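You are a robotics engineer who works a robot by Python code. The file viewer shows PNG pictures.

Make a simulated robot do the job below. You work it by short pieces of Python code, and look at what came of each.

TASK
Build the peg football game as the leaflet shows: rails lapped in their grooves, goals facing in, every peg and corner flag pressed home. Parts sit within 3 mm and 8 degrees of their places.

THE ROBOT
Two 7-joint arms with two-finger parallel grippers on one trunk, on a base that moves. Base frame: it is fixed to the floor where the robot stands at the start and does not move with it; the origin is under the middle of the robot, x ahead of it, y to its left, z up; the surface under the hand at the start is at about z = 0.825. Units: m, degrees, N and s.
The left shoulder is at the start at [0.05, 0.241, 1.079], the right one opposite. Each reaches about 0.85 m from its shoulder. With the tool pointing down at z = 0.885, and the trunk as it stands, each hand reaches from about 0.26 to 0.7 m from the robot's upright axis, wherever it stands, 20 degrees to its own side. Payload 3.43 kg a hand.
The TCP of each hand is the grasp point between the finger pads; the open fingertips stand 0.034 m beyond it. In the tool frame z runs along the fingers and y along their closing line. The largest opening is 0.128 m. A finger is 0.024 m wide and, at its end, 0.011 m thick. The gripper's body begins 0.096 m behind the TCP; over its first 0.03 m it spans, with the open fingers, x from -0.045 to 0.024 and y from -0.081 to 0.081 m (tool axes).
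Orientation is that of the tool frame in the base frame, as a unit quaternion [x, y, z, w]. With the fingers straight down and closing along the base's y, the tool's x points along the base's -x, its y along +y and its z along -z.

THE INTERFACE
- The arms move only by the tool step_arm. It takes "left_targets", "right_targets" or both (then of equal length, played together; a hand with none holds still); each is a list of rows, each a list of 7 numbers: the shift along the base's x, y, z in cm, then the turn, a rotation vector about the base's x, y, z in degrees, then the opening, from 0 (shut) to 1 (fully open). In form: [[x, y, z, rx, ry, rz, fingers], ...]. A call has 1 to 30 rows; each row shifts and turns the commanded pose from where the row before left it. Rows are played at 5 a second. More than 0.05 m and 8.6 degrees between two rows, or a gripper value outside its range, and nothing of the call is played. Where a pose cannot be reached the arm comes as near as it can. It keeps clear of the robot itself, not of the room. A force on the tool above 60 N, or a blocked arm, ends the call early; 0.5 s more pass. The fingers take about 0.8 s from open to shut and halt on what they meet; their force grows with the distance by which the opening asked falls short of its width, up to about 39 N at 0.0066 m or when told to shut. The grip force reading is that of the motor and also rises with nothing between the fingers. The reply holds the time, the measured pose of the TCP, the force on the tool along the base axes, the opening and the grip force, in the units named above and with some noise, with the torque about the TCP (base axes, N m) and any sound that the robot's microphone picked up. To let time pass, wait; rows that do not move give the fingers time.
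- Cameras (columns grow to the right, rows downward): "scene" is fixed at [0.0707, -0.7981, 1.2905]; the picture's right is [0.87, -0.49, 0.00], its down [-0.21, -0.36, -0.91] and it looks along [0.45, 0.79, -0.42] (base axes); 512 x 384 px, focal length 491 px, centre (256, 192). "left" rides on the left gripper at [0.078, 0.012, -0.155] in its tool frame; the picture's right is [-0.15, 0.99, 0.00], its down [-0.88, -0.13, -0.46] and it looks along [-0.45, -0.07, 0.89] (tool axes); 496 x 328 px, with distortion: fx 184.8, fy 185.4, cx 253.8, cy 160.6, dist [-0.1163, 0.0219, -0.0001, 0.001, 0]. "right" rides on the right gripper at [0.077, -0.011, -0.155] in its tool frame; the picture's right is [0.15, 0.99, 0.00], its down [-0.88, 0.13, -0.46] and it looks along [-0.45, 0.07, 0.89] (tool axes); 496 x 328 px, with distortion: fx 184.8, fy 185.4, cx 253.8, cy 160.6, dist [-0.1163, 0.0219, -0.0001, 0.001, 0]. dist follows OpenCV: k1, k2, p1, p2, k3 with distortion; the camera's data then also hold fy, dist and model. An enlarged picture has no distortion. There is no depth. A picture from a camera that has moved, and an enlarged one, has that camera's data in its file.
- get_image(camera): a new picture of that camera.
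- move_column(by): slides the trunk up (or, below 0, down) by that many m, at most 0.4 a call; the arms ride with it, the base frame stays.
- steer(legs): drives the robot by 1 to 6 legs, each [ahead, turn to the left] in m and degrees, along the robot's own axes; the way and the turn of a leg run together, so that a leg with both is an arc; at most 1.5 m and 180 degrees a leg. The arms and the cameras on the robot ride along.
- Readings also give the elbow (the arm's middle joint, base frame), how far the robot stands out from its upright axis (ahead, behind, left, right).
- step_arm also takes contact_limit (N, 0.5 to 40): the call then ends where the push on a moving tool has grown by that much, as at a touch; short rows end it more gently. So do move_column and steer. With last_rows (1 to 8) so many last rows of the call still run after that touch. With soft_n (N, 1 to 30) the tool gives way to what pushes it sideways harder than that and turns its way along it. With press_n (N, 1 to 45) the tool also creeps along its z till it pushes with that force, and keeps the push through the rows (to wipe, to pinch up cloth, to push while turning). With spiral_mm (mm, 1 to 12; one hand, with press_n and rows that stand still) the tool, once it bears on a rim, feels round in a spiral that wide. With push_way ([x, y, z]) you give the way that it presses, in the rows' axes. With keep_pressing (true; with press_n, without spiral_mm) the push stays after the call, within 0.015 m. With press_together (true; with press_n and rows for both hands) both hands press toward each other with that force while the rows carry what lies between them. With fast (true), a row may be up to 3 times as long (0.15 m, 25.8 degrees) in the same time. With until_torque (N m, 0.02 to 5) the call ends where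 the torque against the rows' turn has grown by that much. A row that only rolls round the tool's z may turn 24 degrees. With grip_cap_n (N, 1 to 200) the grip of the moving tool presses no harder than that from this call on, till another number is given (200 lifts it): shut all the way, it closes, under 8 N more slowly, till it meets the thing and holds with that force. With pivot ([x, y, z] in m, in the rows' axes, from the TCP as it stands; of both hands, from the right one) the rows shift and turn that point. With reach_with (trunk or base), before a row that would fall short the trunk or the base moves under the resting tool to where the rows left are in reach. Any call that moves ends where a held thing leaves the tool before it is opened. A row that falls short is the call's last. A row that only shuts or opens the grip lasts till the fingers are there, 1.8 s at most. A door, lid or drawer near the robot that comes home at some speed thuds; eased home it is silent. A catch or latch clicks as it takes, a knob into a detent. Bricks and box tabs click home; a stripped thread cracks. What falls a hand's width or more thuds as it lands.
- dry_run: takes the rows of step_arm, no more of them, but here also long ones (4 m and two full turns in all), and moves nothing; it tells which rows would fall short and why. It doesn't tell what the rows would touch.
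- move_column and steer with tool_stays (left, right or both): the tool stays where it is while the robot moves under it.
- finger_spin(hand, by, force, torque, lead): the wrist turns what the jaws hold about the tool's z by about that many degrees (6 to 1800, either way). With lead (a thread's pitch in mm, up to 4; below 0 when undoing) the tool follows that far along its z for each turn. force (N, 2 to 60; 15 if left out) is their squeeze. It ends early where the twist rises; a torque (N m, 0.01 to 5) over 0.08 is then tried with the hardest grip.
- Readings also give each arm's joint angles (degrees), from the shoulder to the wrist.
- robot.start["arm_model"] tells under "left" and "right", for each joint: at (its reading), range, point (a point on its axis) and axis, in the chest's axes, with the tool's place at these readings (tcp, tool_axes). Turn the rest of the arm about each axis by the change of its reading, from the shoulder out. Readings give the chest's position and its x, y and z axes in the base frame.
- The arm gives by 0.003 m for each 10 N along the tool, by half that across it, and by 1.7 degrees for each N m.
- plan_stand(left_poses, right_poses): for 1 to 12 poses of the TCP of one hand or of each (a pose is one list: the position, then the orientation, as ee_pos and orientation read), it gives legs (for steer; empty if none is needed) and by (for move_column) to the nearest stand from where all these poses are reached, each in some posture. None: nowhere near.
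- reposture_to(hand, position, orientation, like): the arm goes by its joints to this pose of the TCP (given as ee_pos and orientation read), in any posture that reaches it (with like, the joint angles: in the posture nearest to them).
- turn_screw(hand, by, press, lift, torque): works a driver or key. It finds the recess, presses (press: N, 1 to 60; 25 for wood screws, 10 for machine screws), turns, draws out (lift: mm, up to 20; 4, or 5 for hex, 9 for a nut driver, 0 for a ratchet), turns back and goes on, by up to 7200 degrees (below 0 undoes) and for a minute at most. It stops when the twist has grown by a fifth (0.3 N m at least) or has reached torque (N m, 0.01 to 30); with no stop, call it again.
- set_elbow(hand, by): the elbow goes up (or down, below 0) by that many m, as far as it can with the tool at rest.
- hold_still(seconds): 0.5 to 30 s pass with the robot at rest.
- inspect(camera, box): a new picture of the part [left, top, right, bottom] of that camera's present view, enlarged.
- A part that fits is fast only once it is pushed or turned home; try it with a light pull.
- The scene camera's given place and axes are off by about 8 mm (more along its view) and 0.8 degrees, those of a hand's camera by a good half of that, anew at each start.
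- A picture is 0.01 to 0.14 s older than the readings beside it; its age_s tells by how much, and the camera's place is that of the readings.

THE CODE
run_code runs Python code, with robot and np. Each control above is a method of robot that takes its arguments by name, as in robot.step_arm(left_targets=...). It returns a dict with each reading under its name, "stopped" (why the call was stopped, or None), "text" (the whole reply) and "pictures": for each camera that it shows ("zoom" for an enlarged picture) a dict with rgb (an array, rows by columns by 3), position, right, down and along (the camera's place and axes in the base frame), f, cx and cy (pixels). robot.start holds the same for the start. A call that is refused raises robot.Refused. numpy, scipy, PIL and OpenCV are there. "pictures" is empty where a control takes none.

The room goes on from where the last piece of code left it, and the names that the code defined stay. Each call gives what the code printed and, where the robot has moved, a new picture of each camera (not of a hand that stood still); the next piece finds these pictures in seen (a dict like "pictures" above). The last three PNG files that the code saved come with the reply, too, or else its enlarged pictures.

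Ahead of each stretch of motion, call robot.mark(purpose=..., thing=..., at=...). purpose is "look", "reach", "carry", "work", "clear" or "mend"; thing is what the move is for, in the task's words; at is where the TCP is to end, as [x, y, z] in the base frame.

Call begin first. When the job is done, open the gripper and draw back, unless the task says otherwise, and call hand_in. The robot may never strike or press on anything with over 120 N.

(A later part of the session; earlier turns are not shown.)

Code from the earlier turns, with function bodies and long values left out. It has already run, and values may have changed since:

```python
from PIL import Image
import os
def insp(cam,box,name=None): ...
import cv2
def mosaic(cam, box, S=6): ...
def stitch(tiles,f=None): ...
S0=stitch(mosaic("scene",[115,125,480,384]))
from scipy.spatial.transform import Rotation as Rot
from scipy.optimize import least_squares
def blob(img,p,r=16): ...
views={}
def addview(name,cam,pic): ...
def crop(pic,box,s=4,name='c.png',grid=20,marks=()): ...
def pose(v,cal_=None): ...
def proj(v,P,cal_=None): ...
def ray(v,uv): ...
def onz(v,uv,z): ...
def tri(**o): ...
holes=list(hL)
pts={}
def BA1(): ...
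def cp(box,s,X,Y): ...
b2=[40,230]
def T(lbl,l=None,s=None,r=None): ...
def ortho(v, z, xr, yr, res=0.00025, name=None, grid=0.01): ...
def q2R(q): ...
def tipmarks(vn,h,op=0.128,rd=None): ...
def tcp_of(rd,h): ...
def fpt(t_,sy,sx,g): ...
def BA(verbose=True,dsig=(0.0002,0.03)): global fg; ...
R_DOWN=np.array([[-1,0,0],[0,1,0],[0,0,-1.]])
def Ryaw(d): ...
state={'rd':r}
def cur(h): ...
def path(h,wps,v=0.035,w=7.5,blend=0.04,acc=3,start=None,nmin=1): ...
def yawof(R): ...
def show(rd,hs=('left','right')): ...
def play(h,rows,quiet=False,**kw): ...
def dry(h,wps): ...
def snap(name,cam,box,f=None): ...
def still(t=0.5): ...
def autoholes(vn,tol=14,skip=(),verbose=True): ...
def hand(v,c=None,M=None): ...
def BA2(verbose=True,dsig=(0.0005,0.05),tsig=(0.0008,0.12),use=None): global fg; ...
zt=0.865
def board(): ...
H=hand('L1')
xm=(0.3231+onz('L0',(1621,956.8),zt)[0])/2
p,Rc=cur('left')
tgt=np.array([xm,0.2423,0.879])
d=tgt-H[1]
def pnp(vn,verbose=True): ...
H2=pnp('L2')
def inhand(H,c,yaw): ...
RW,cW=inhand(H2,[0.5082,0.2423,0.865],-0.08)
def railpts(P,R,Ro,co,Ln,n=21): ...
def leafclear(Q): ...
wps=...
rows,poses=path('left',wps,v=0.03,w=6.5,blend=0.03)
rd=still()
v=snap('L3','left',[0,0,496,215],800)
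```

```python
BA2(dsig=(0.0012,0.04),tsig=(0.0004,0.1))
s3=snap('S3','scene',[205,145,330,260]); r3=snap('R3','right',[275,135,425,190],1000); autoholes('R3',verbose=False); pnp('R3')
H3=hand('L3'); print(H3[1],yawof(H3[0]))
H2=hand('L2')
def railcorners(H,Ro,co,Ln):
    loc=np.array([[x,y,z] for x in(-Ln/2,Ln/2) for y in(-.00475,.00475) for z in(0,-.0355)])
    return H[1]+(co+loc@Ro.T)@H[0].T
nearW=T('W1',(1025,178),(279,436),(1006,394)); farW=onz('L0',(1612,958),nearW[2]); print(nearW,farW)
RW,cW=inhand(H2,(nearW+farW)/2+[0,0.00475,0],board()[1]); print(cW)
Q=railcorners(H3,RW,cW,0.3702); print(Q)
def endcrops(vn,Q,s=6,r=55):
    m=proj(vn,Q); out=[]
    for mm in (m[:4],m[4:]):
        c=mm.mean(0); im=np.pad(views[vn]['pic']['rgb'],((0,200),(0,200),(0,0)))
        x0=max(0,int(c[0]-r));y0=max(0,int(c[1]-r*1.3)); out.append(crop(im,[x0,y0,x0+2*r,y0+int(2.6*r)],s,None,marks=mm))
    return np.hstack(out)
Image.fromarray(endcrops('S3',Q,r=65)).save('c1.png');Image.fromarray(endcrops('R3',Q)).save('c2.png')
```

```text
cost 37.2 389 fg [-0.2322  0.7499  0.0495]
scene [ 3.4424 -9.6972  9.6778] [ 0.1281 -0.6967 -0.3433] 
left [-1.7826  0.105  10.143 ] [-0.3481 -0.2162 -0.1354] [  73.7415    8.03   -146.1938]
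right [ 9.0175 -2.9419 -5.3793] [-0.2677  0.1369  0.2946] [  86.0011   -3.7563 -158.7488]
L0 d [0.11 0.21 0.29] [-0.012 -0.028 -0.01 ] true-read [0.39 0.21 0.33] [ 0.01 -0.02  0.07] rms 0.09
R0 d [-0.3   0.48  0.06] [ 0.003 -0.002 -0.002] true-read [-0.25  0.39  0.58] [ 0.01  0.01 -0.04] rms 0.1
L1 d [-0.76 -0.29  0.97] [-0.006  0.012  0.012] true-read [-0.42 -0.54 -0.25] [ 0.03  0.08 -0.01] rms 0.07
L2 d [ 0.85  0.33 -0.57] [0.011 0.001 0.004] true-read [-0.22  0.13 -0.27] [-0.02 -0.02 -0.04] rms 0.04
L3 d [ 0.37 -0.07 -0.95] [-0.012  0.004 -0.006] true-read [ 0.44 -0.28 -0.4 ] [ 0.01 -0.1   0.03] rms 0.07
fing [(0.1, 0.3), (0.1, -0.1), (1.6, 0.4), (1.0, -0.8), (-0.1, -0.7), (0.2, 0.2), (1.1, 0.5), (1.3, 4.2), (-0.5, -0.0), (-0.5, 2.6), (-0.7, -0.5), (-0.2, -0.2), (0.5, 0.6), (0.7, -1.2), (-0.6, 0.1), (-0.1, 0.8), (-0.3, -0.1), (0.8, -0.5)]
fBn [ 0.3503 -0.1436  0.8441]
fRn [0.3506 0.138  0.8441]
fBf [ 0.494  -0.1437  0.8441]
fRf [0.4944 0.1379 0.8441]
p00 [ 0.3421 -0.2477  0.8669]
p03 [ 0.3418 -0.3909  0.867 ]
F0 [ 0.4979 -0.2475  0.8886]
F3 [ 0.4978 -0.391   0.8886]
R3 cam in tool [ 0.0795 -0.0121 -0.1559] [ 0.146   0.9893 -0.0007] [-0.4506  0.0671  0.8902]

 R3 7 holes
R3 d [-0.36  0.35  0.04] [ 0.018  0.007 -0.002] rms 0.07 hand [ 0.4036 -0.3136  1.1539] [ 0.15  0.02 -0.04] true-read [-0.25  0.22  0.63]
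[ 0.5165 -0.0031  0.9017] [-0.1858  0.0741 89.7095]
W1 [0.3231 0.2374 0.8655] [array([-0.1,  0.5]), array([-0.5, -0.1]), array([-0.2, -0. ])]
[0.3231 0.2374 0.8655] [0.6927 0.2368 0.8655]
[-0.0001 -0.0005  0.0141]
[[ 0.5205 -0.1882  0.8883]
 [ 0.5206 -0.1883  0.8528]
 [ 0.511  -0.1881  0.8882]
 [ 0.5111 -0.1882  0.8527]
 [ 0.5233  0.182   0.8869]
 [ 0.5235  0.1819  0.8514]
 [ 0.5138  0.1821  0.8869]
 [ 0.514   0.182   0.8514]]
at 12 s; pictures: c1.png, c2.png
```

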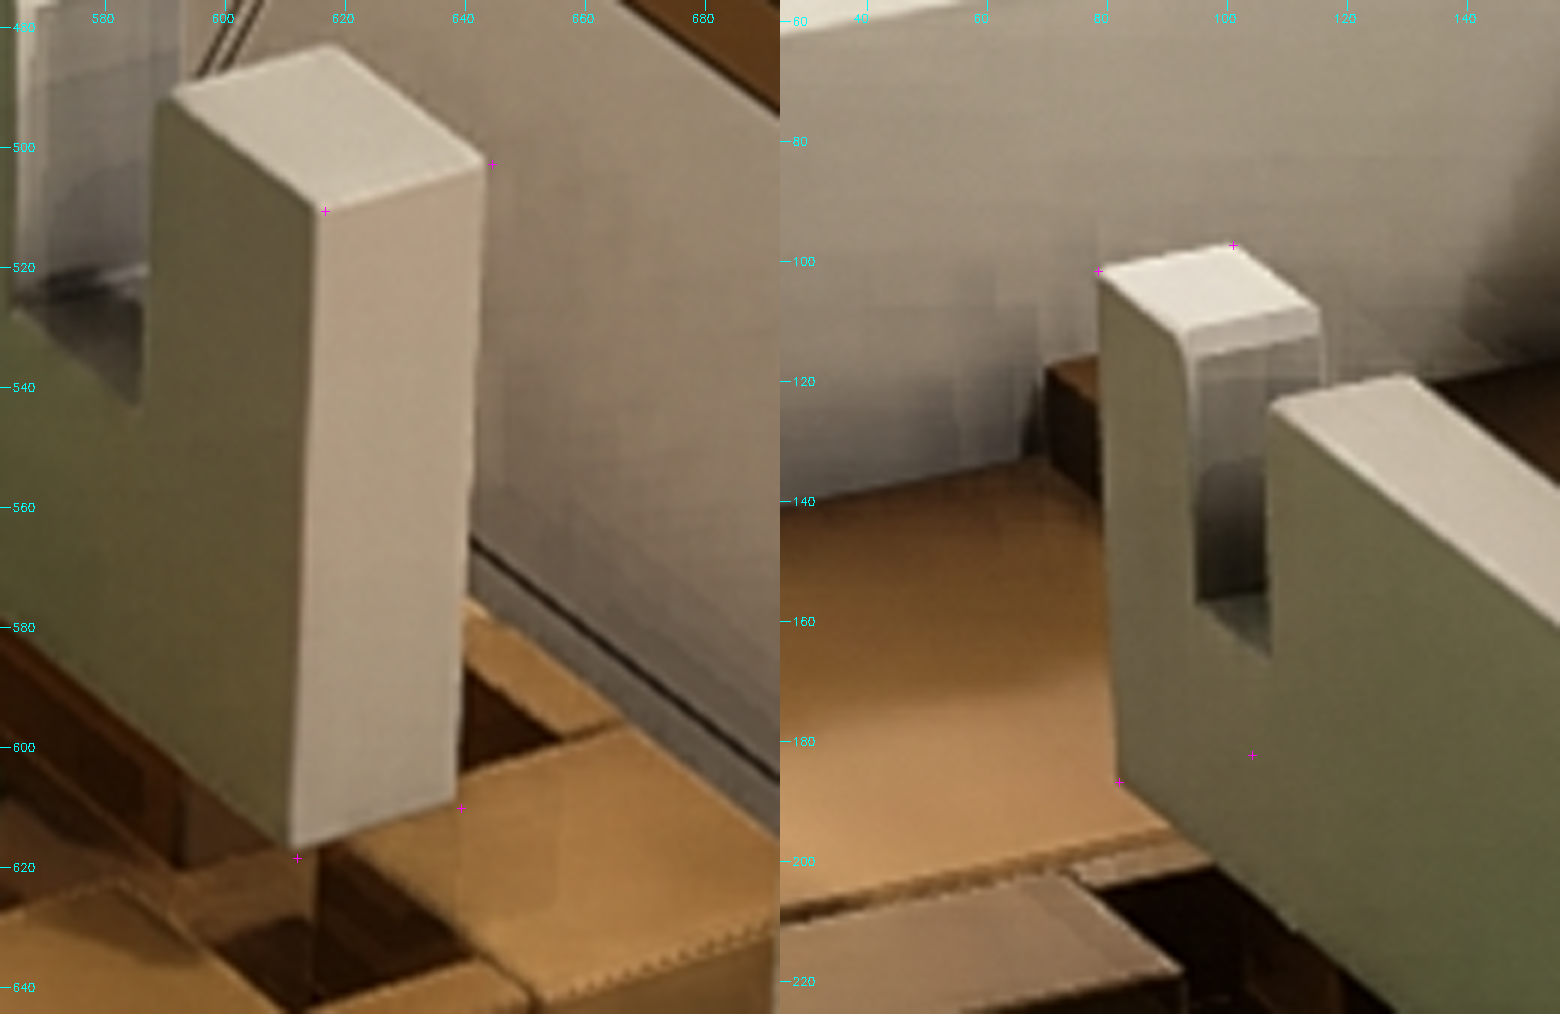

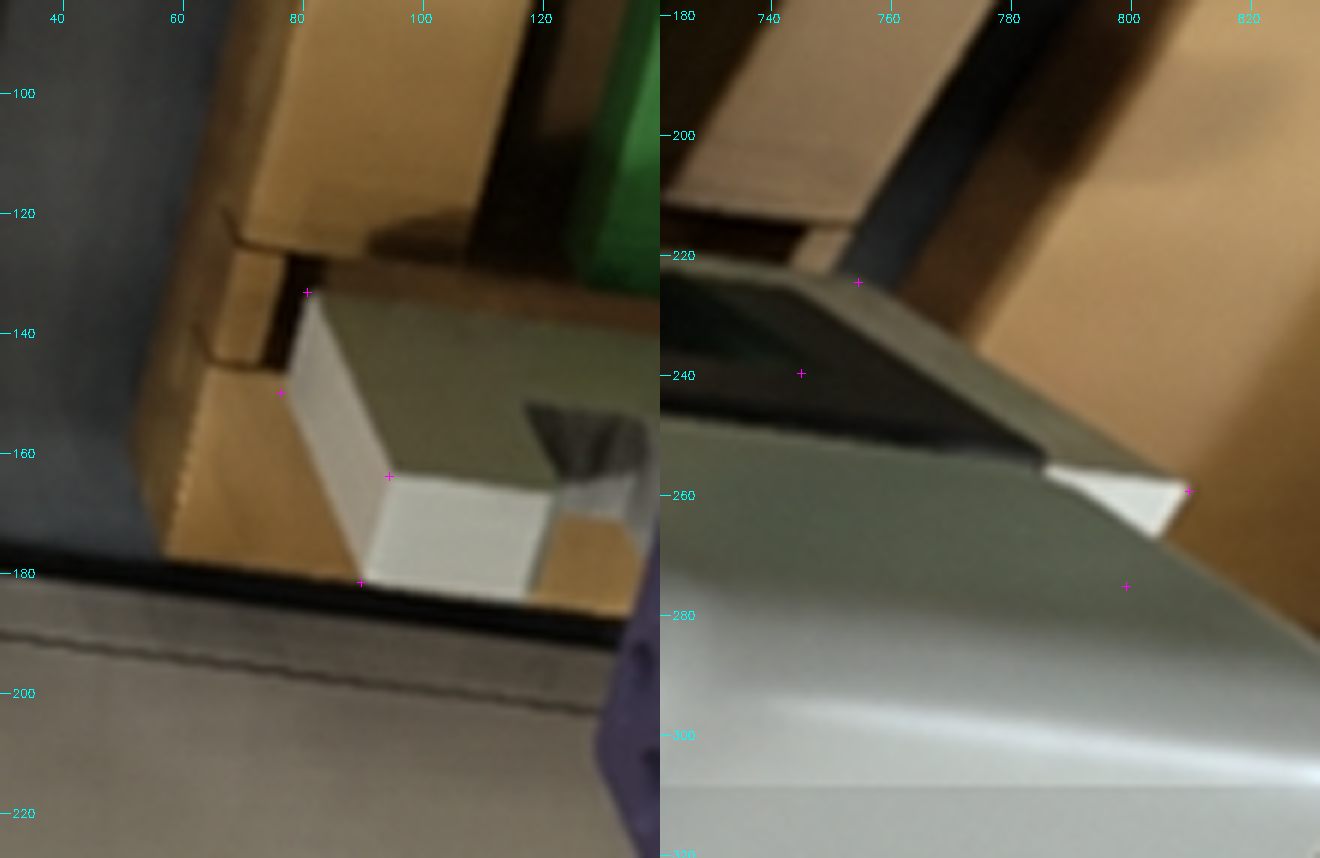

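```python
a=tri(S3=(615,510.3),R3=(94.6,163.3));b=tri(S3=(643.5,502.3),R3=(90.3,181));c=tri(S3=(610.7,617),R3=(81.5,132.3));d=tri(S3=(78.7,101.3),R3=(809.3,258))
for q in(a,b,c,d):print(q)
bc,byaw=board(); print(bc,byaw)
def B(u,v,z=0): # board axes: u along +x, v along +y
    bc,byaw=board(); return bc+Rot.from_euler('z',byaw,degrees=True).apply([u,v,z])
print('groove ends',B(0.0947,-0.185),B(0.0947,0.185))
# rail top edges in the hand camera
def edgefit(vn,P0,P1,n=30,w=8,sign=0):
    v=views[vn]; im=v['pic']['rgb'].astype(np.float32); out=[]
    a,b=proj(v,P0),proj(v,P1); t=(b-a)/np.linalg.norm(b-a); nn=np.array([-t[1],t[0]])
    for s in np.linspace(0,1,n):
        c=a+(b-a)*s; ds=np.arange(-w,w+.01,.25); prof=0
        for e in(-2,-1,0,1,2):
            q=(c+e*t+ds[:,None]*nn).astype(np.float32)
            prof=prof+cv2.remap(im,q[None,:,0],q[None,:,1],cv2.INTER_LINEAR)[0]
        g=np.linalg.norm(prof[4:]-prof[:-4],axis=1); i=np.argmax(g)
        lo,hi=max(0,i-5),min(len(g),i+6); ww=np.maximum(g[lo:hi]-g[i]*.5,0)
        out.append(c+nn*(ds[2:-2][lo:hi]@ww/(ww.sum()+1e-9)))
    return np.array(out)
for xo in(-.00475,.00475):
    e=edgefit('L3',np.array([0.5163+xo,-0.105,0.888]),np.array([0.517+xo,-0.03,0.888]),n=6)
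    print(np.array([onz('L3',q,0.8878) for q in e])[:,:2].T)
```

```text
(array([ 0.5103, -0.1882,  0.8886]), [array([ 0.3, -0.1]), array([ 0.1, -0.1])])
(array([ 0.5201, -0.188 ,  0.8885]), [array([-0.3,  0.1]), array([-0.1,  0.1])])
(array([ 0.5104, -0.1882,  0.8534]), [array([-0.4,  0.1]), array([-0.2,  0.2])])
(array([0.5127, 0.18  , 0.888 ]), [array([-0.5, -0. ]), array([-0.4,  0.2])])
[ 0.4223 -0.0029  0.8441] -0.0693142726127888
groove ends [ 0.5168 -0.188   0.8441] [0.5173 0.182  0.8441]
[[ 0.5111  0.5105  0.5106  0.5107  0.5115  0.511 ]
 [-0.105  -0.0926 -0.0791 -0.0642 -0.048  -0.0299]]
[[ 0.5209  0.521   0.5211  0.5212  0.5213  0.5214]
 [-0.105  -0.0926 -0.0791 -0.0643 -0.048  -0.0299]]
at 12 s; pictures: none, as the robot has not moved
```

```python
rd=play('left',[[0.015,0.005,-0.3,0.1,-0.03,0.18,0],[0.015,0.005,-0.3,0.1,-0.03,0.18,0],[0,0,0,0,0,0,0],[0,0,0,0,0,0,0]])
v=snap('L4','left',[170,0,420,200],800); autoholes('L4',tol=20,verbose=False); H4=pnp('L4')
Q=railcorners(H4,RW,cW,0.3702); print(Q)
for xo in(.00475,):
    e=edgefit('L4',np.array([0.517+xo,-0.1,Q[0,2]]),np.array([0.517+xo,-0.03,Q[0,2]]),n=6)
    print(np.array([onz('L4',q,Q[0,2]) for q in e])[:,:2].T)
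s3=snap('S4','scene',[205,145,330,260])
Image.fromarray(endcrops('S4',Q,r=65)).save('c1.png')
```

```text
left [0.5166, -0.0029, 0.8959] [-0.16  0.16 90.32] F [-0.04, 0.15, -0.46] T [0.0, -0.03, -0.02] op 0.0089 38.6 j [109.9, 3.1, -112.3, 67.7, 116.8, -79.2, 148.4]
t 13.2 chest [0.0002, -0.0012, 1.0786] ["left joints allow a turn about the tool's z of: [320.0, -40.0]"]
L4 cam in tool [ 0.0785  0.0112 -0.1537] [-0.1472  0.9891 -0.0004] [-0.4526 -0.067   0.8892]

 L4 10 holes
L4 d [0.57 0.02 0.38] [-0.038  0.039  0.001] rms 0.1 hand [ 0.5166 -0.0029  0.895 ] [-0.17  0.05 90.23] true-read [-0.01 -0.02 -0.93]
[[ 0.5222 -0.1879  0.8815]
 [ 0.5224 -0.1881  0.846 ]
 [ 0.5127 -0.188   0.8814]
 [ 0.5129 -0.1881  0.8459]
 [ 0.5216  0.1823  0.8802]
 [ 0.5218  0.1821  0.8447]
 [ 0.5121  0.1822  0.8802]
 [ 0.5123  0.1821  0.8447]]
[[ 0.5219  0.5219  0.5218  0.5218  0.5218  0.5217]
 [-0.1    -0.0883 -0.0755 -0.0617 -0.0466 -0.03  ]]
at 13 s; pictures: scene, left, c1.png
```

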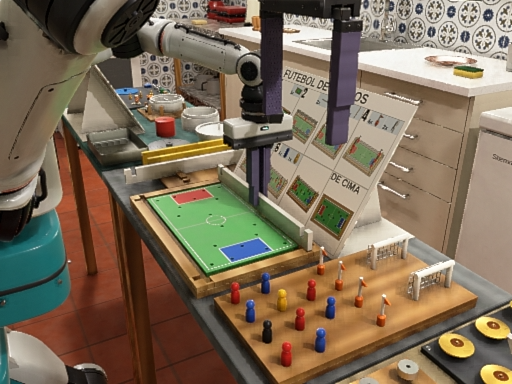

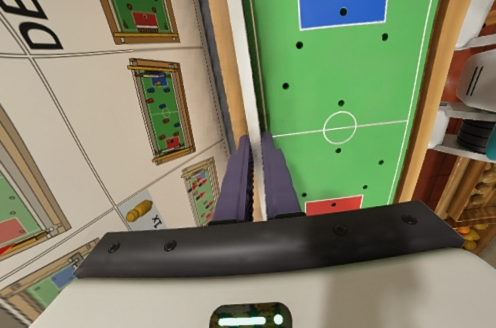

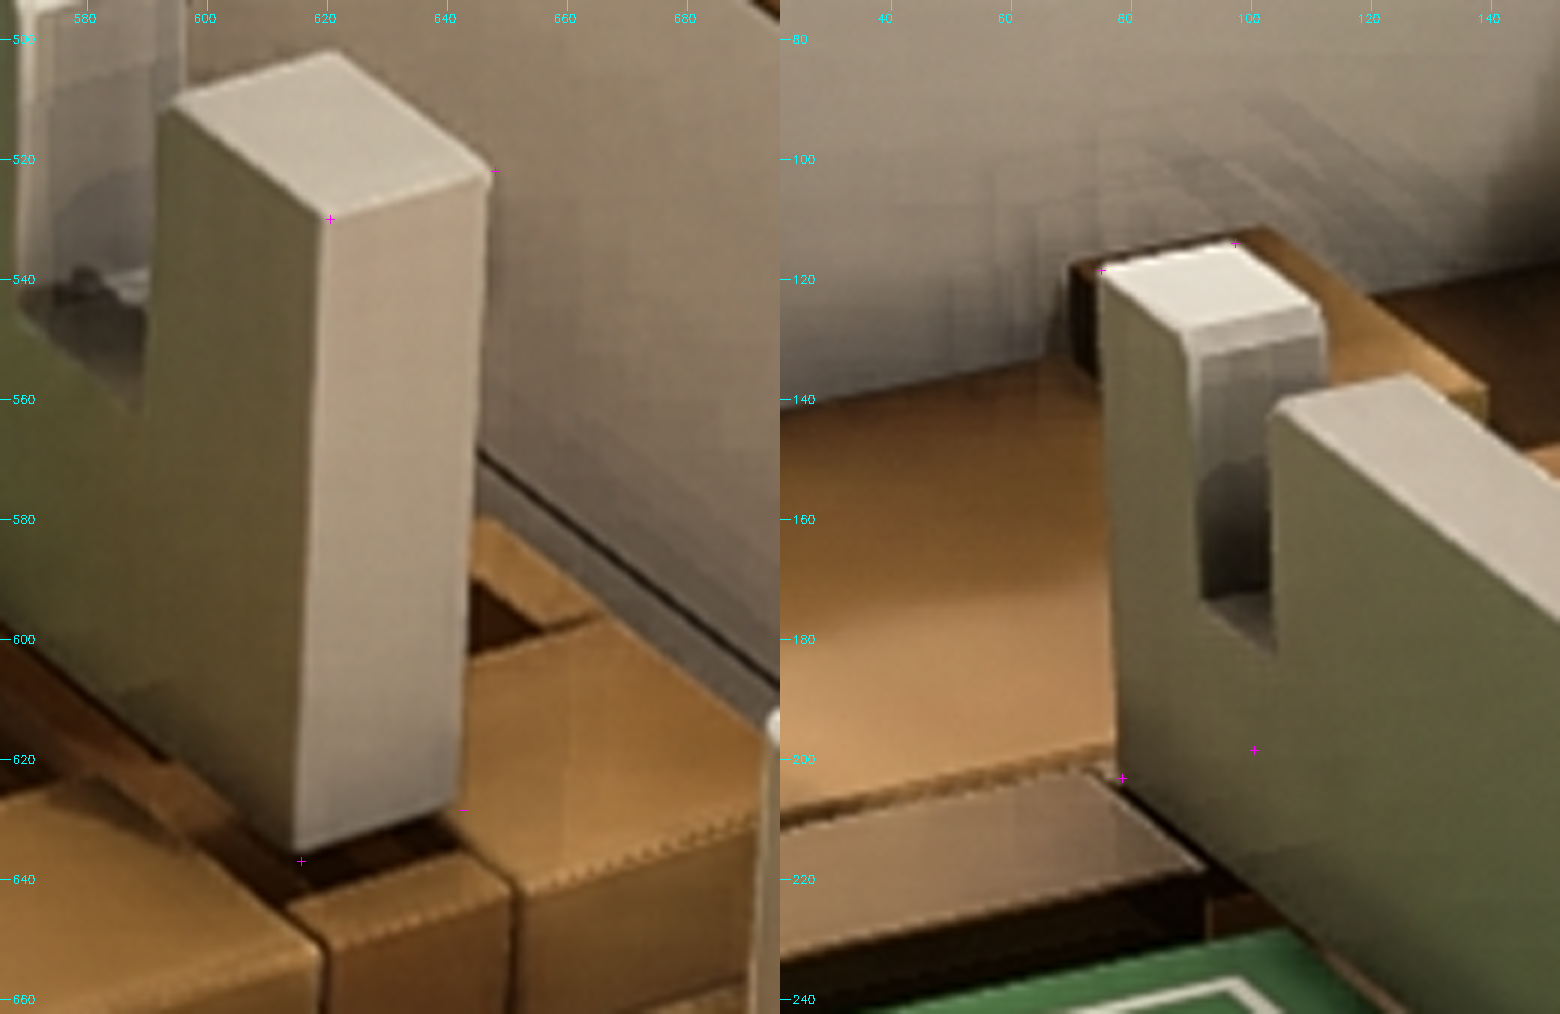

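```python
rows=[[0.01,0,-0.1,0.08,0,-0.1,0]]+[[0,0,-0.2,0,0,0,0]]*7
rd=play('left',rows,contact_limit=6); print(rd['text'][:400])
rd=still(); show(rd,('left',))
```

```text
left [0.5177, -0.003, 0.8834] [ 0.    0.   90.16] F [0.1, 0.9, 4.5] T [-0.21, 0.02, -0.04] op 0.0089 38.7 j [108.6, 2.8, -112.7, 67.3, 115.9, -78.5, 148.2]
t 15.1 chest [-0.0002, -0.0011, 1.0787] ["left joints allow a turn about the tool's z of: [320.0, -40.0]"]
time_s: 15.1
left_ee_pos: [0.5177, -0.003, 0.8834]
left_orientation: [0.708, -0.706, 0.0, 0.0]
left_wrist_force: [0.1, 0.9, 4.5]
left_wrist_torque: [-0.21, 0.02, -0.04]
left_opening: 0.0089
left_finger_force: 38.7
left_joint angles: [108.6, 2.8, -112.7, 67.3, 115.9, -78.5, 148.2]
left_elbow: [0.3462, 0.2372, 1.1734]
right_ee_pos: [0.4033, -0.3136, 1.1537]
right_orientation: [0.0, 1.0, 0.001, 0.0]

left [0.5177, -0.0031, 0.8834] [ 0.    0.   90.16] F [-0.6, 1.14, 4.5] T [-0.18, 0.03, -0.04] op 0.0089 39.0 j [108.6, 2.8, -112.7, 67.3, 115.9, -78.6, 148.2]
t 15.6 chest [-0.0002, -0.0011, 1.0786] []
at 16 s; pictures: scene, left
```

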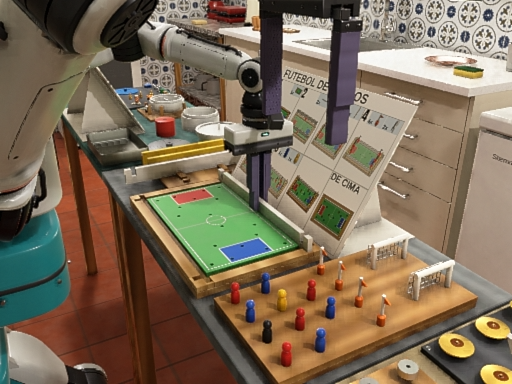

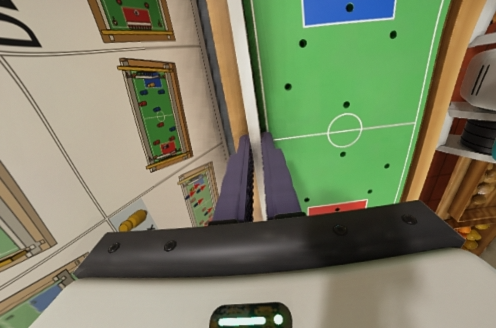

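```python
s3=snap('S5','scene',[205,145,330,260])
def boxpts(c,Ln,axis,h=0.0355,t=0.0095):
    loc=np.array([[x,y,z] for x in(-Ln/2,Ln/2) for y in(-t/2,t/2) for z in(0,-h)])
    if axis=='y': loc=loc[:,[1,0,2]]
    return np.array([B(c[0]+l[0],c[1]+l[1],c[2]+l[2]) for l in loc])
Q=boxpts((0.0947,0,0.0255),0.3702,'y')
Image.fromarray(endcrops('S5',Q,r=65)).save('c1.png')
print('groove floor', tri(S0=cp(b2,5,775,1195),S5=proj('S5',onz('S0',cp(b2,5,775,1195),0.835)))[0] if False else '')
for z in (0.0,-0.008,-0.009,-0.010): print(z,proj('S0',B(-0.0893,0.1593,z)),proj('S0',B(-0.0893,-0.1593,z)))
crop(S0,[500,850,620,950],8,'c2.png');
```

```text
groove floor 
0.0 [192.2101 443.7761] [549.2389 886.4172]
-0.008 [194.2614 463.9539] [550.4584 911.158 ]
-0.009 [194.5169 466.4671] [550.6101 914.2361]
-0.01 [194.7722 468.9784] [550.7617 917.3111]
at 16 s; pictures: c1.png, c2.png
```

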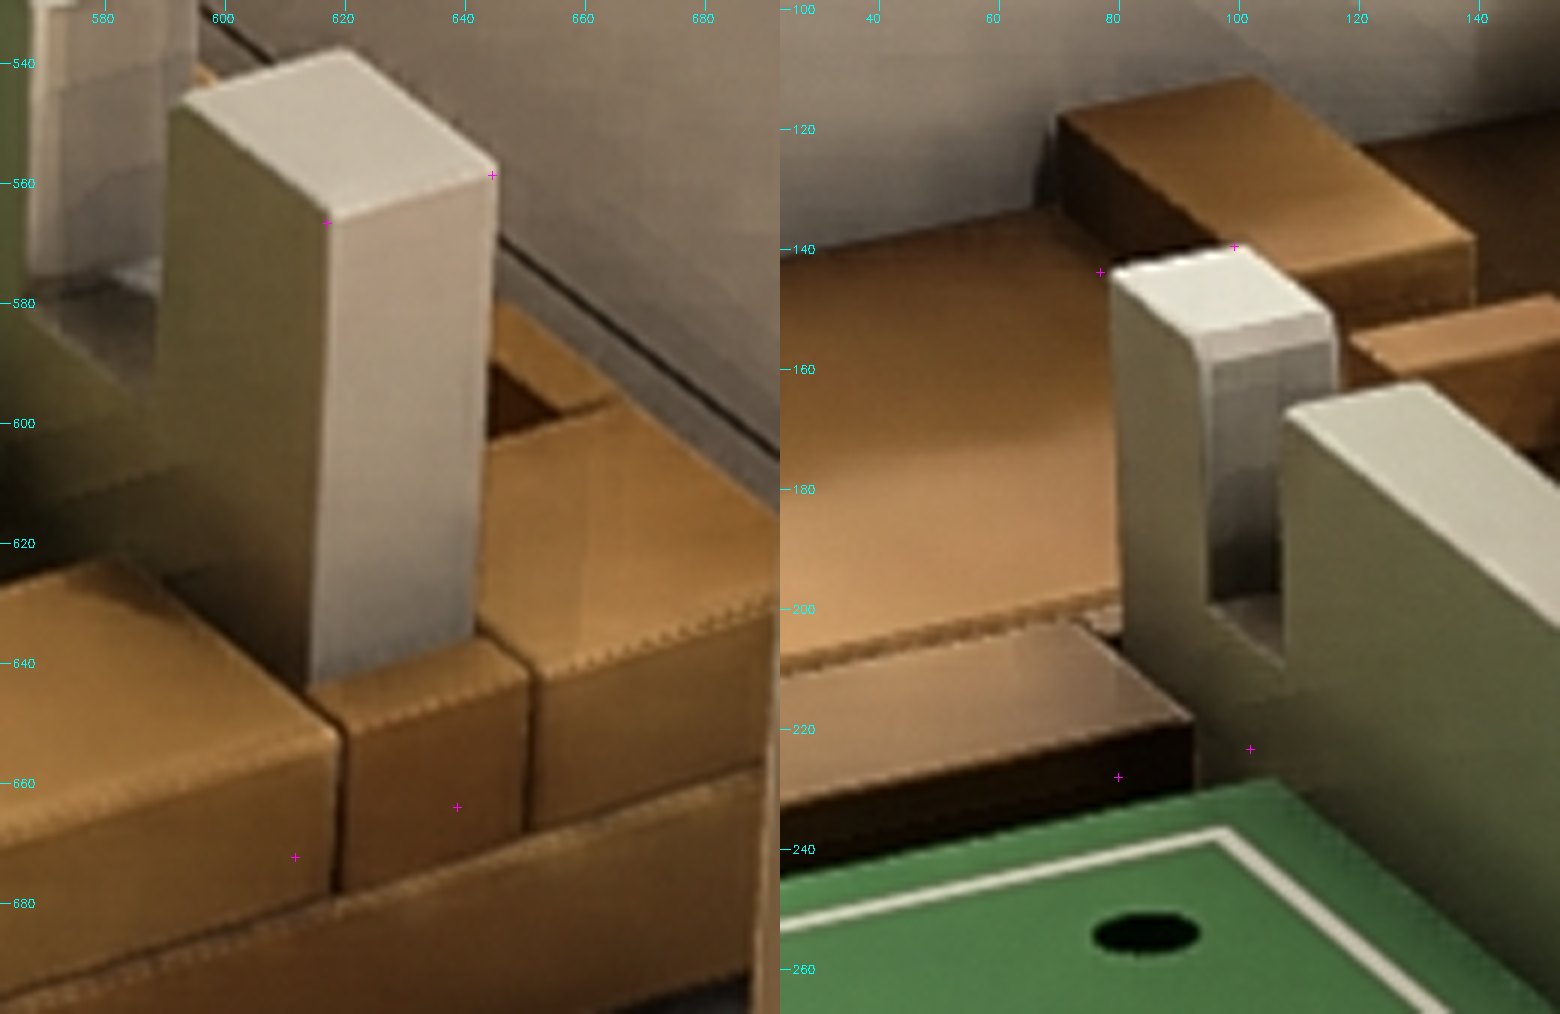

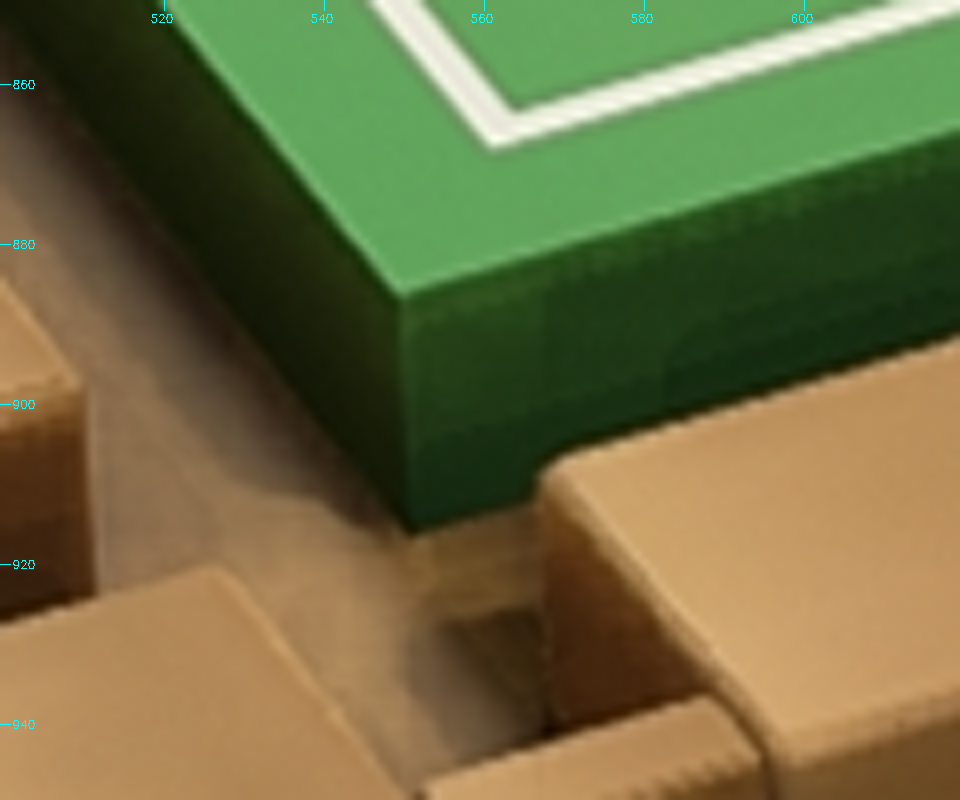

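```python
robot.mark(purpose="clear",thing="first white side rail",at=[0.5177,-0.003,0.93])
rd=play('left',[[0,0,0.1,0,0,0,0.22],[0,0,0,0,0,0,0.22],[0,0,0,0,0,0,0.22]],quiet=True); print(rd['left_opening'],rd['left_ee_pos'])
robot.mark(purpose="reach",thing="second white side rail",at=[0.508,0.2898,0.8797])
p,Rc=cur('left')
rows,poses=path('left',[((p[0],p[1],0.94),Ryaw(90),0.22),((0.505,0.2898,0.945),Ryaw(0),0.22),((0.508,0.2898,0.92),Ryaw(-0.1),0.22),((0.508,0.2898,0.8797),Ryaw(-0.1),0.2)],v=0.035,w=7.5,blend=0.025)
print(len(rows)); rd=play('left',rows)
```

```text
0.0284 [0.5165, -0.0031, 0.8813]
18
left [0.5095, 0.2885, 0.8801] [ 0.23 -0.23 -0.  ] F [0.2, -0.7, 0.2] T [-0.03, 0.03, 0.04] op 0.0264 0.1 j [107.7, 48.0, -109.7, 89.2, 101.6, -83.9, 38.5]
t 20.6 chest [0.0009, 0.0009, 1.081] ["left joints allow a turn about the tool's z of: [210.0, -130.0]"]
at 21 s; pictures: scene, left
```

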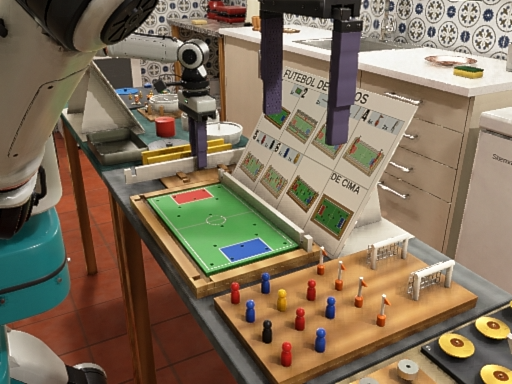

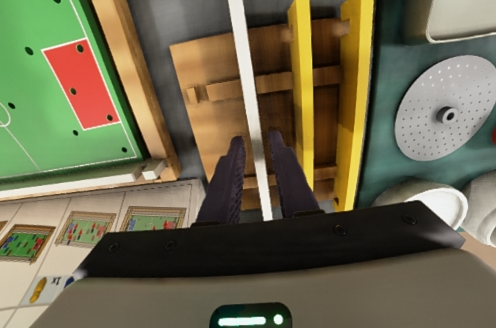

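```python
v=snap('L5','left',[0,0,330,200],800); autoholes('L5',tol=20,verbose=False); H5=pnp('L5')
nearW2=T('W2',(1559,87),(106,220),(1398,458)); farW2=onz('L0',(1703.7,947.3),nearW2[2]); cW2=(nearW2+farW2)/2+[0,.00475,0]; print(cW2)
for yo in(-.00475,.00475):
    e=edgefit('L5',np.array([0.40,cW2[1]+yo,cW2[2]]),np.array([0.49,cW2[1]+yo,cW2[2]]),n=5)
    print(np.array([onz('L5',q,cW2[2]) for q in e])[:,:2].T)
```

```text
L5 cam in tool [ 0.0778  0.0119 -0.155 ] [-0.1463  0.9892  0.0016] [-0.451  -0.0682  0.8899]

 L5 7 holes
L5 d [-0.04 -0.73 -0.18] [0.007 0.041 0.026] rms 0.09 hand [0.5098 0.2888 0.8797] [ 0.09 -0.23 -0.02] true-read [ 0.32  0.31 -0.36]
W2 [0.3232 0.2851 0.8659] [array([-0. ,  0.2]), array([-0.1, -0.1]), array([-0.1, -0. ])]
[0.5078 0.2897 0.8659]
[[0.4    0.4181 0.4387 0.4624 0.49  ]
 [0.2847 0.2847 0.2847 0.2847 0.2847]]
[[0.4    0.4181 0.4387 0.4624 0.49  ]
 [0.2951 0.295  0.295  0.295  0.295 ]]
at 21 s; pictures: 328_zoom.png, 329_zoom.png, 330_zoom.png
```

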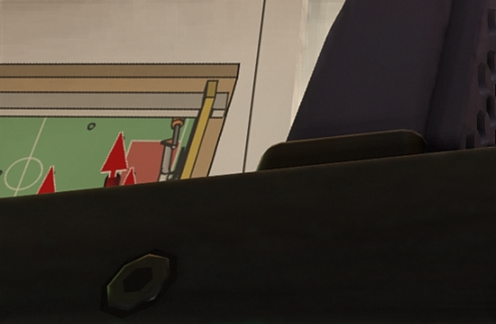

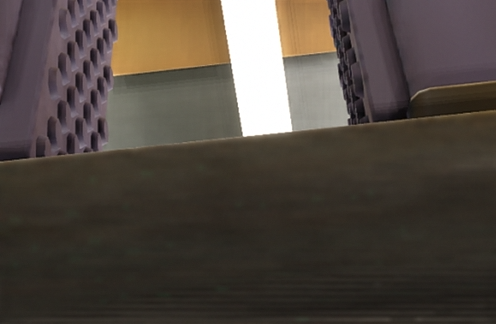

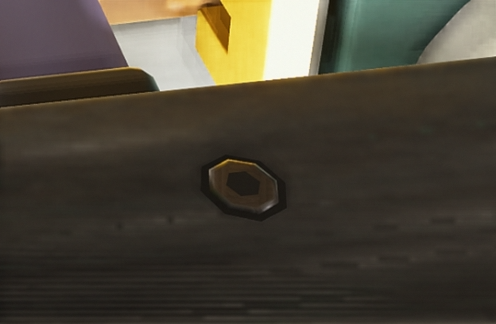

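```python
rd=play('left',[[-0.17,0.09,0,-0.08,0.15,0,0.12],[0,0,0,0,0,0,0.0]],quiet=True); rd=play('left',[[0,0,0,0,0,0,0.0]])
v=snap('L6','left',[0,0,300,160],800); autoholes('L6',tol=20,verbose=False); H6=pnp('L6')
RW,cW=inhand(H6,cW2,-0.03); cW[1]=-0.0002; print(cW, Rot.from_matrix(RW.T@R_DOWN).as_rotvec(degrees=True))
RW=Rot.from_matrix(RW).as_matrix()
def handfor(c,yaw,Ro,co):
    R=Rot.from_euler('z',yaw,degrees=True).as_matrix()@Ro.T; return np.array(c)-R@co,R
pt,Rt=handfor(B(-0.0947,0,0.0355+0.006),90+board()[1],RW,cW); print(pt,yawof(Rt))
p,Rc=cur('left')
wps=[((p[0],p[1],0.955),Rc),((0.43,0.195,0.96),Ryaw(45)),((0.35,0.055,0.945),Ryaw(84)),(pt+[0,0,0.025],Rt),(pt,Rt)]
rows,poses=path('left',wps,v=0.03,w=6.5,blend=0.03)
print(len(rows),min(leafclear(railpts(P,R,RW,cW,0.371)) for P,R in poses))
print(robot.dry_run(left_targets=rows)['text'])
```

```text
left [0.5071, 0.2909, 0.8798] [ 0.23 -0.23 -0.  ] F [-0.25, -0.03, 0.33] T [-0.01, -0.02, 0.01] op 0.0092 38.9 j [107.8, 48.5, -109.7, 89.8, 101.5, -84.0, 38.7]
t 21.8 chest [0.0009, 0.0009, 1.081] ["left joints allow a turn about the tool's z of: [210.0, -130.0]"]
L6 cam in tool [ 0.078   0.0097 -0.1558] [-0.1461  0.9893  0.0027] [-0.4501 -0.0689  0.8903]

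 L6 7 holes
L6 d [ 0.42  0.31 -0.44] [0.05  0.001 0.026] rms 0.08 hand [0.5076 0.29   0.88  ] [ 0.08 -0.21 -0.  ] true-read [ 0.53 -0.86  0.15]
[-0.0001 -0.0002  0.0141] [ 0.0769 -0.208   0.0266]
[ 0.3275 -0.0029  0.8997] [ 0.0769 -0.208  89.9571]
21 0.05696317563440098
every row is in reach
at 22 s; pictures: scene, left, 350_zoom.png, 351_zoom.png, 352_zoom.png
```

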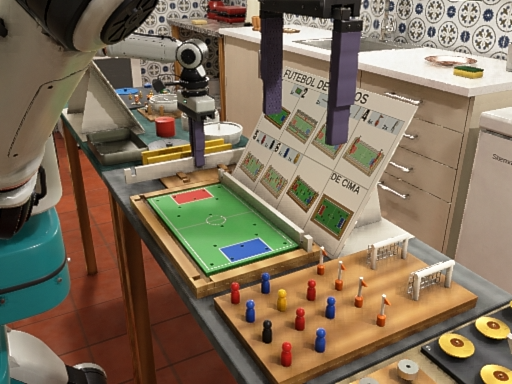

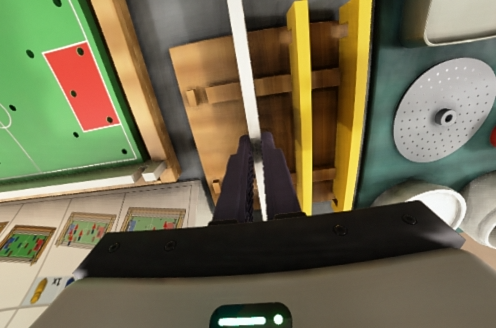

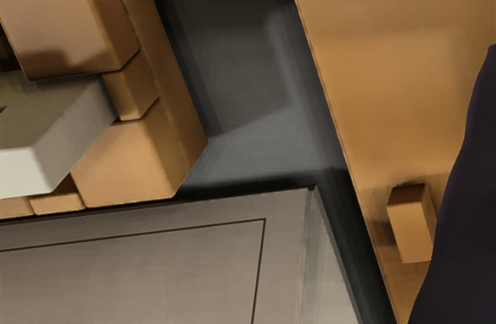

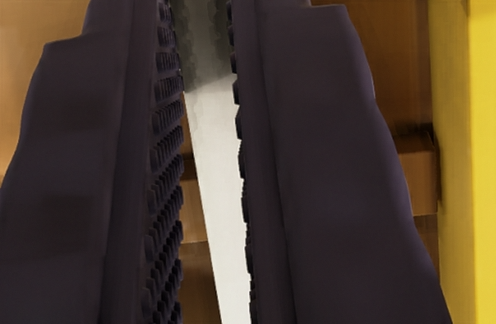

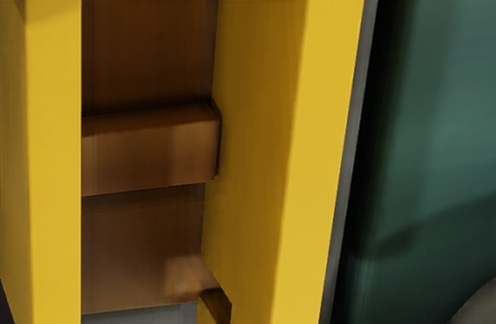

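```python
_snap=snap
def snap(name,cam,box,f=None):
    pic=stitch(mosaic(cam,box),f); v=addview(name,cam,pic)
    if cam!='scene': v['tcp']=tcp_of(state['rd'],cam)
    Image.fromarray(np.zeros((8,8,3),np.uint8)).save('z.png')
    return v
robot.mark(purpose="carry",thing="second white side rail",at=[0.3275,-0.003,0.884])
p,Rc=H6[1],H6[0]
wps=[((p[0],p[1],0.955),Rc),((0.43,0.195,0.96),Ryaw(45)),((0.35,0.055,0.945),Ryaw(84)),(pt+[0,0,0.025],Rt),(pt,Rt)]
rows,poses=path('left',wps,v=0.03,w=6.5,blend=0.03,start=(p,Rc))
rd=play('left',rows); rd=still()
v=snap('L7','left',[60,0,330,200],800); autoholes('L7',tol=20,verbose=False); H7=pnp('L7')
Q=railcorners(H7,RW,cW,0.3702); print(Q); print(boxpts((-0.0947,0,0.0257),0.3702,'y'))
s3=snap('S7','scene',[115,170,230,300])
Image.fromarray(endcrops('S7',Q,r=65)).save('c1.png')
r3=snap('R7','right',[285,60,440,130],1000); autoholes('R7',verbose=False); pnp('R7'); Image.fromarray(endcrops('R7',Q)).save('c2.png')
for xo in(-.00475,.00475):
    e=edgefit('L7',Q[[0,2]].mean(0)*.72+Q[[4,6]].mean(0)*.28+[xo,0,0],Q[[0,2]].mean(0)*.57+Q[[4,6]].mean(0)*.43+[xo,0,0],n=5)
    print(np.array([onz('L7',q,Q[[0,4],2].mean()) for q in e])[:,:2].T)
```

```text
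left [0.328, -0.0008, 0.8996] [ 0.24  0.08 89.84] F [0.1, 0.8, -1.3] T [-0.02, 0.0, 0.01] op 0.0092 39.5 j [134.2, 5.4, -120.3, 112.3, 129.2, -56.9, 172.2]
t 26.5 chest [-0.0003, -0.0006, 1.0792] ["left joints allow a turn about the tool's z of: [360.0, -20.0]"]

 L7 11 holes
L7 d [ 0.67 -0.18  0.81] [-0.046 -0.019 -0.034] rms 0.07 hand [ 0.3277 -0.0013  0.8996] [ 0.1   0.07 89.78] true-read [-0.34 -0.26  0.22]
[[ 0.3318 -0.1863  0.8865]
 [ 0.3318 -0.1864  0.851 ]
 [ 0.3223 -0.1862  0.8865]
 [ 0.3223 -0.1864  0.851 ]
 [ 0.3334  0.1839  0.8847]
 [ 0.3334  0.1838  0.8492]
 [ 0.3239  0.184   0.8847]
 [ 0.3239  0.1838  0.8492]]
[[ 0.3227 -0.1878  0.8698]
 [ 0.3227 -0.1878  0.8343]
 [ 0.3322 -0.1879  0.8698]
 [ 0.3322 -0.1879  0.8343]
 [ 0.3231  0.1824  0.8698]
 [ 0.3231  0.1824  0.8343]
 [ 0.3326  0.1823  0.8698]
 [ 0.3326  0.1823  0.8343]]

 R7 16 holes
R7 d [-0.18  0.39  0.16] [0.012 0.001 0.009] rms 0.11 hand [ 0.4037 -0.3136  1.1541] [ 0.13  0.02 -0.03] true-read [-0.15  0.24  0.77]
[[ 0.3218  0.3225  0.3226  0.3226  0.3227]
 [-0.0826 -0.0704 -0.0571 -0.0427 -0.027 ]]
[[ 0.3323  0.3323  0.3324  0.3325  0.3325]
 [-0.0826 -0.0704 -0.0571 -0.0427 -0.027 ]]
at 27 s; pictures: scene, left, c1.png, z.png, c2.png
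```

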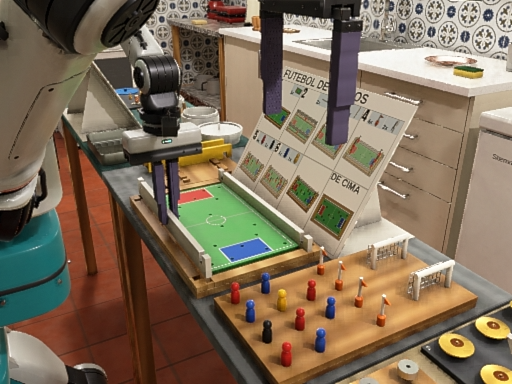

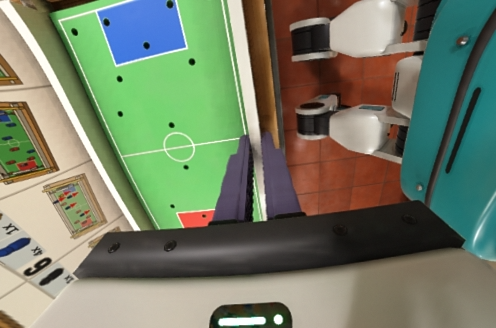

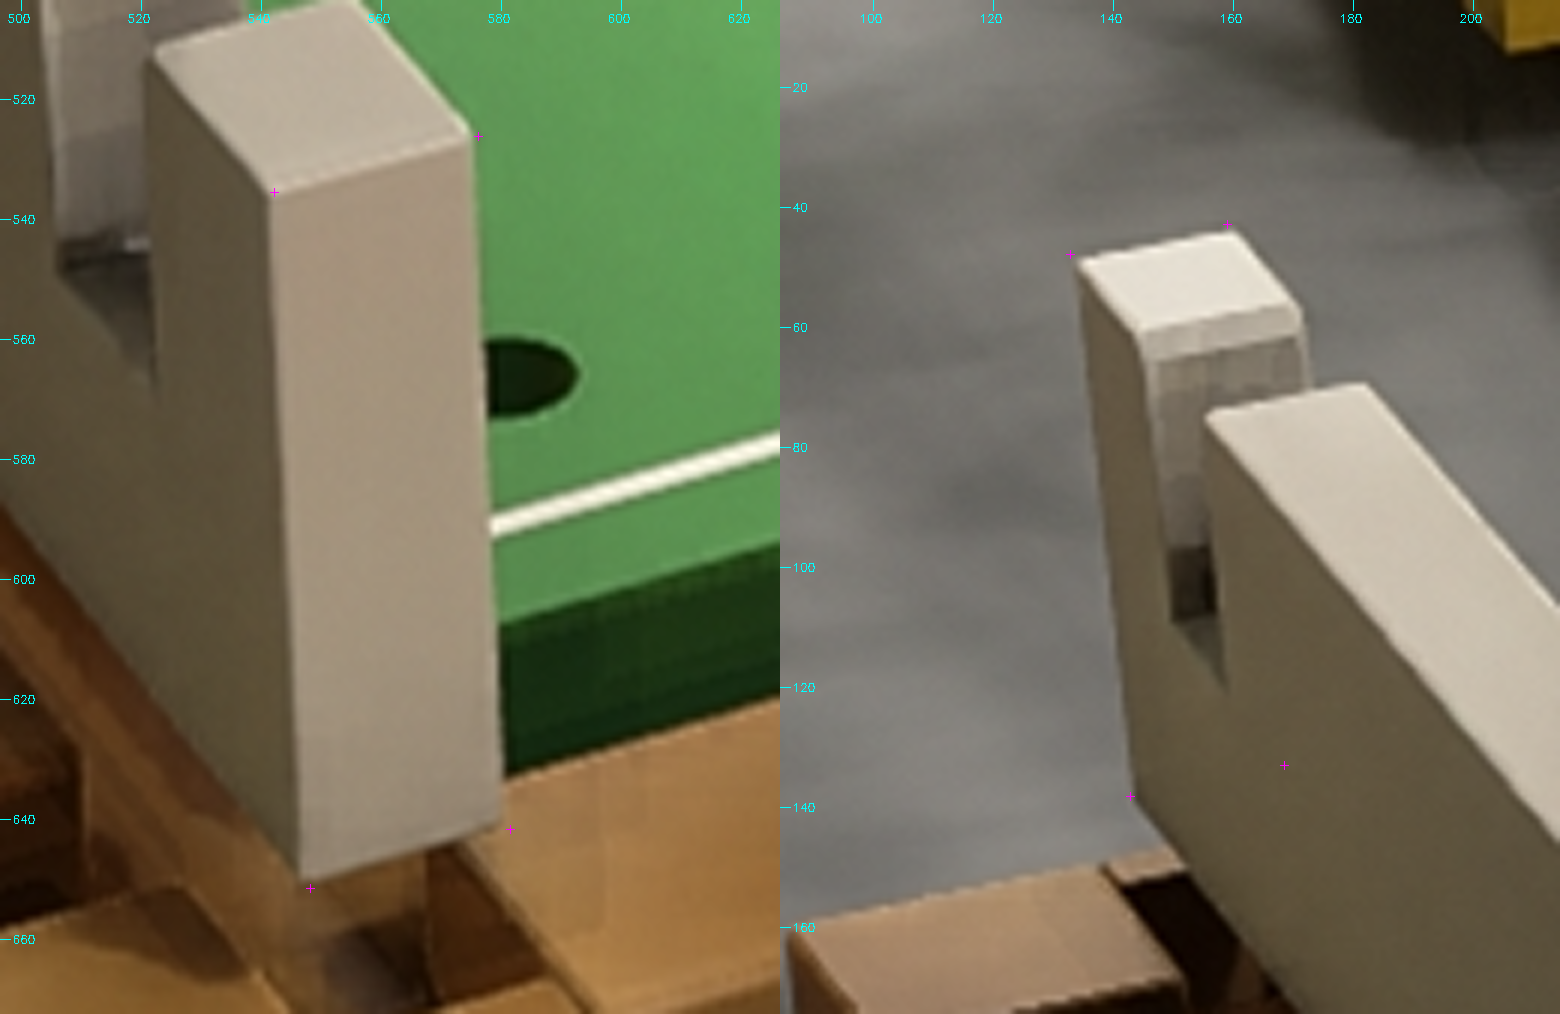

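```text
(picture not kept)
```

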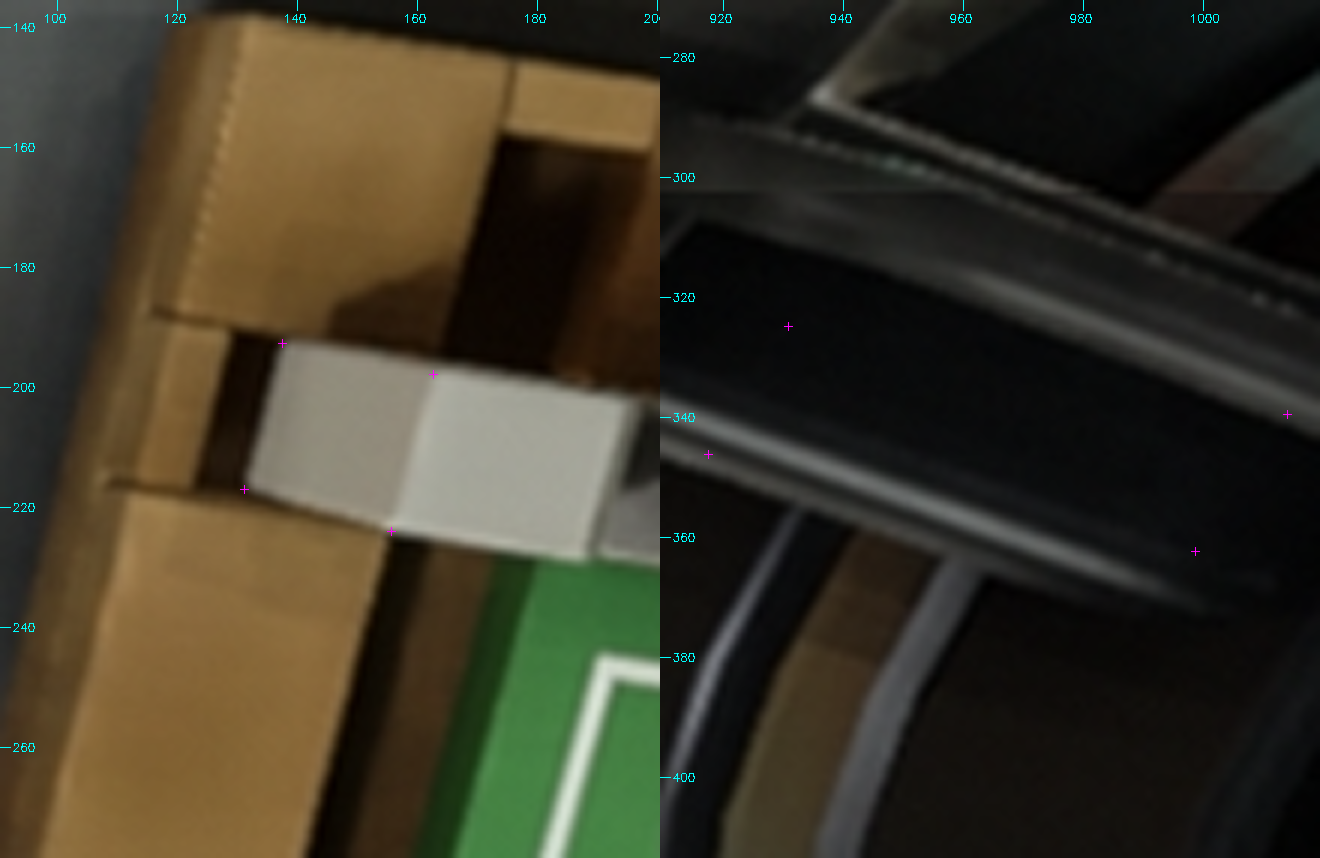

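```python
rd=play('left',[[0,-0.075,-0.15,0.12,0,0.11,0],[0,-0.075,-0.15,0.12,0,0.11,0],[0,0,0,0,0,0,0],[0,0,0,0,0,0,0]])
v=snap('L8','left',[60,0,330,200],800); autoholes('L8',tol=20,verbose=False); H8=pnp('L8')
Q=railcorners(H8,RW,cW,0.3702); print(Q[[1,3]].mean(0),Q[[5,7]].mean(0),B(-0.0947,-0.1851),B(-0.0947,0.1851))
```

```text
left [0.3272, -0.0034, 0.895] [-0.08 -0.24 90.24] F [-0.39, -0.46, -0.97] T [-0.01, -0.01, 0.02] op 0.0092 39.1 j [134.2, 4.5, -120.5, 112.2, 128.9, -56.6, 173.3]
t 27.8 chest [-0.0004, -0.0007, 1.0792] ["left joints allow a turn about the tool's z of: [360.0, -20.0]"]

 L8 11 holes
L8 d [ 1.49 -0.11  0.7 ] [-0.027 -0.045  0.008] rms 0.09 hand [ 0.3269 -0.0026  0.8965] [-0.14 -0.32 90.28] true-read [-0.26  0.76  1.49]
[ 0.3281 -0.1875  0.8466] [0.3265 0.1827 0.8473] [ 0.3274 -0.1879  0.8441] [0.3279 0.1823 0.8441]
at 28 s; pictures: scene, left, z.png
```

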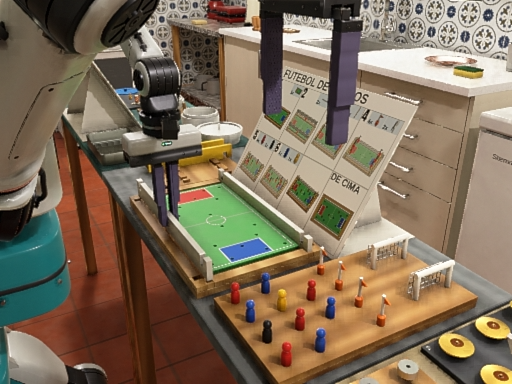

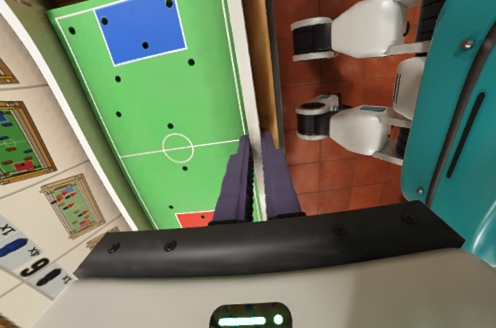

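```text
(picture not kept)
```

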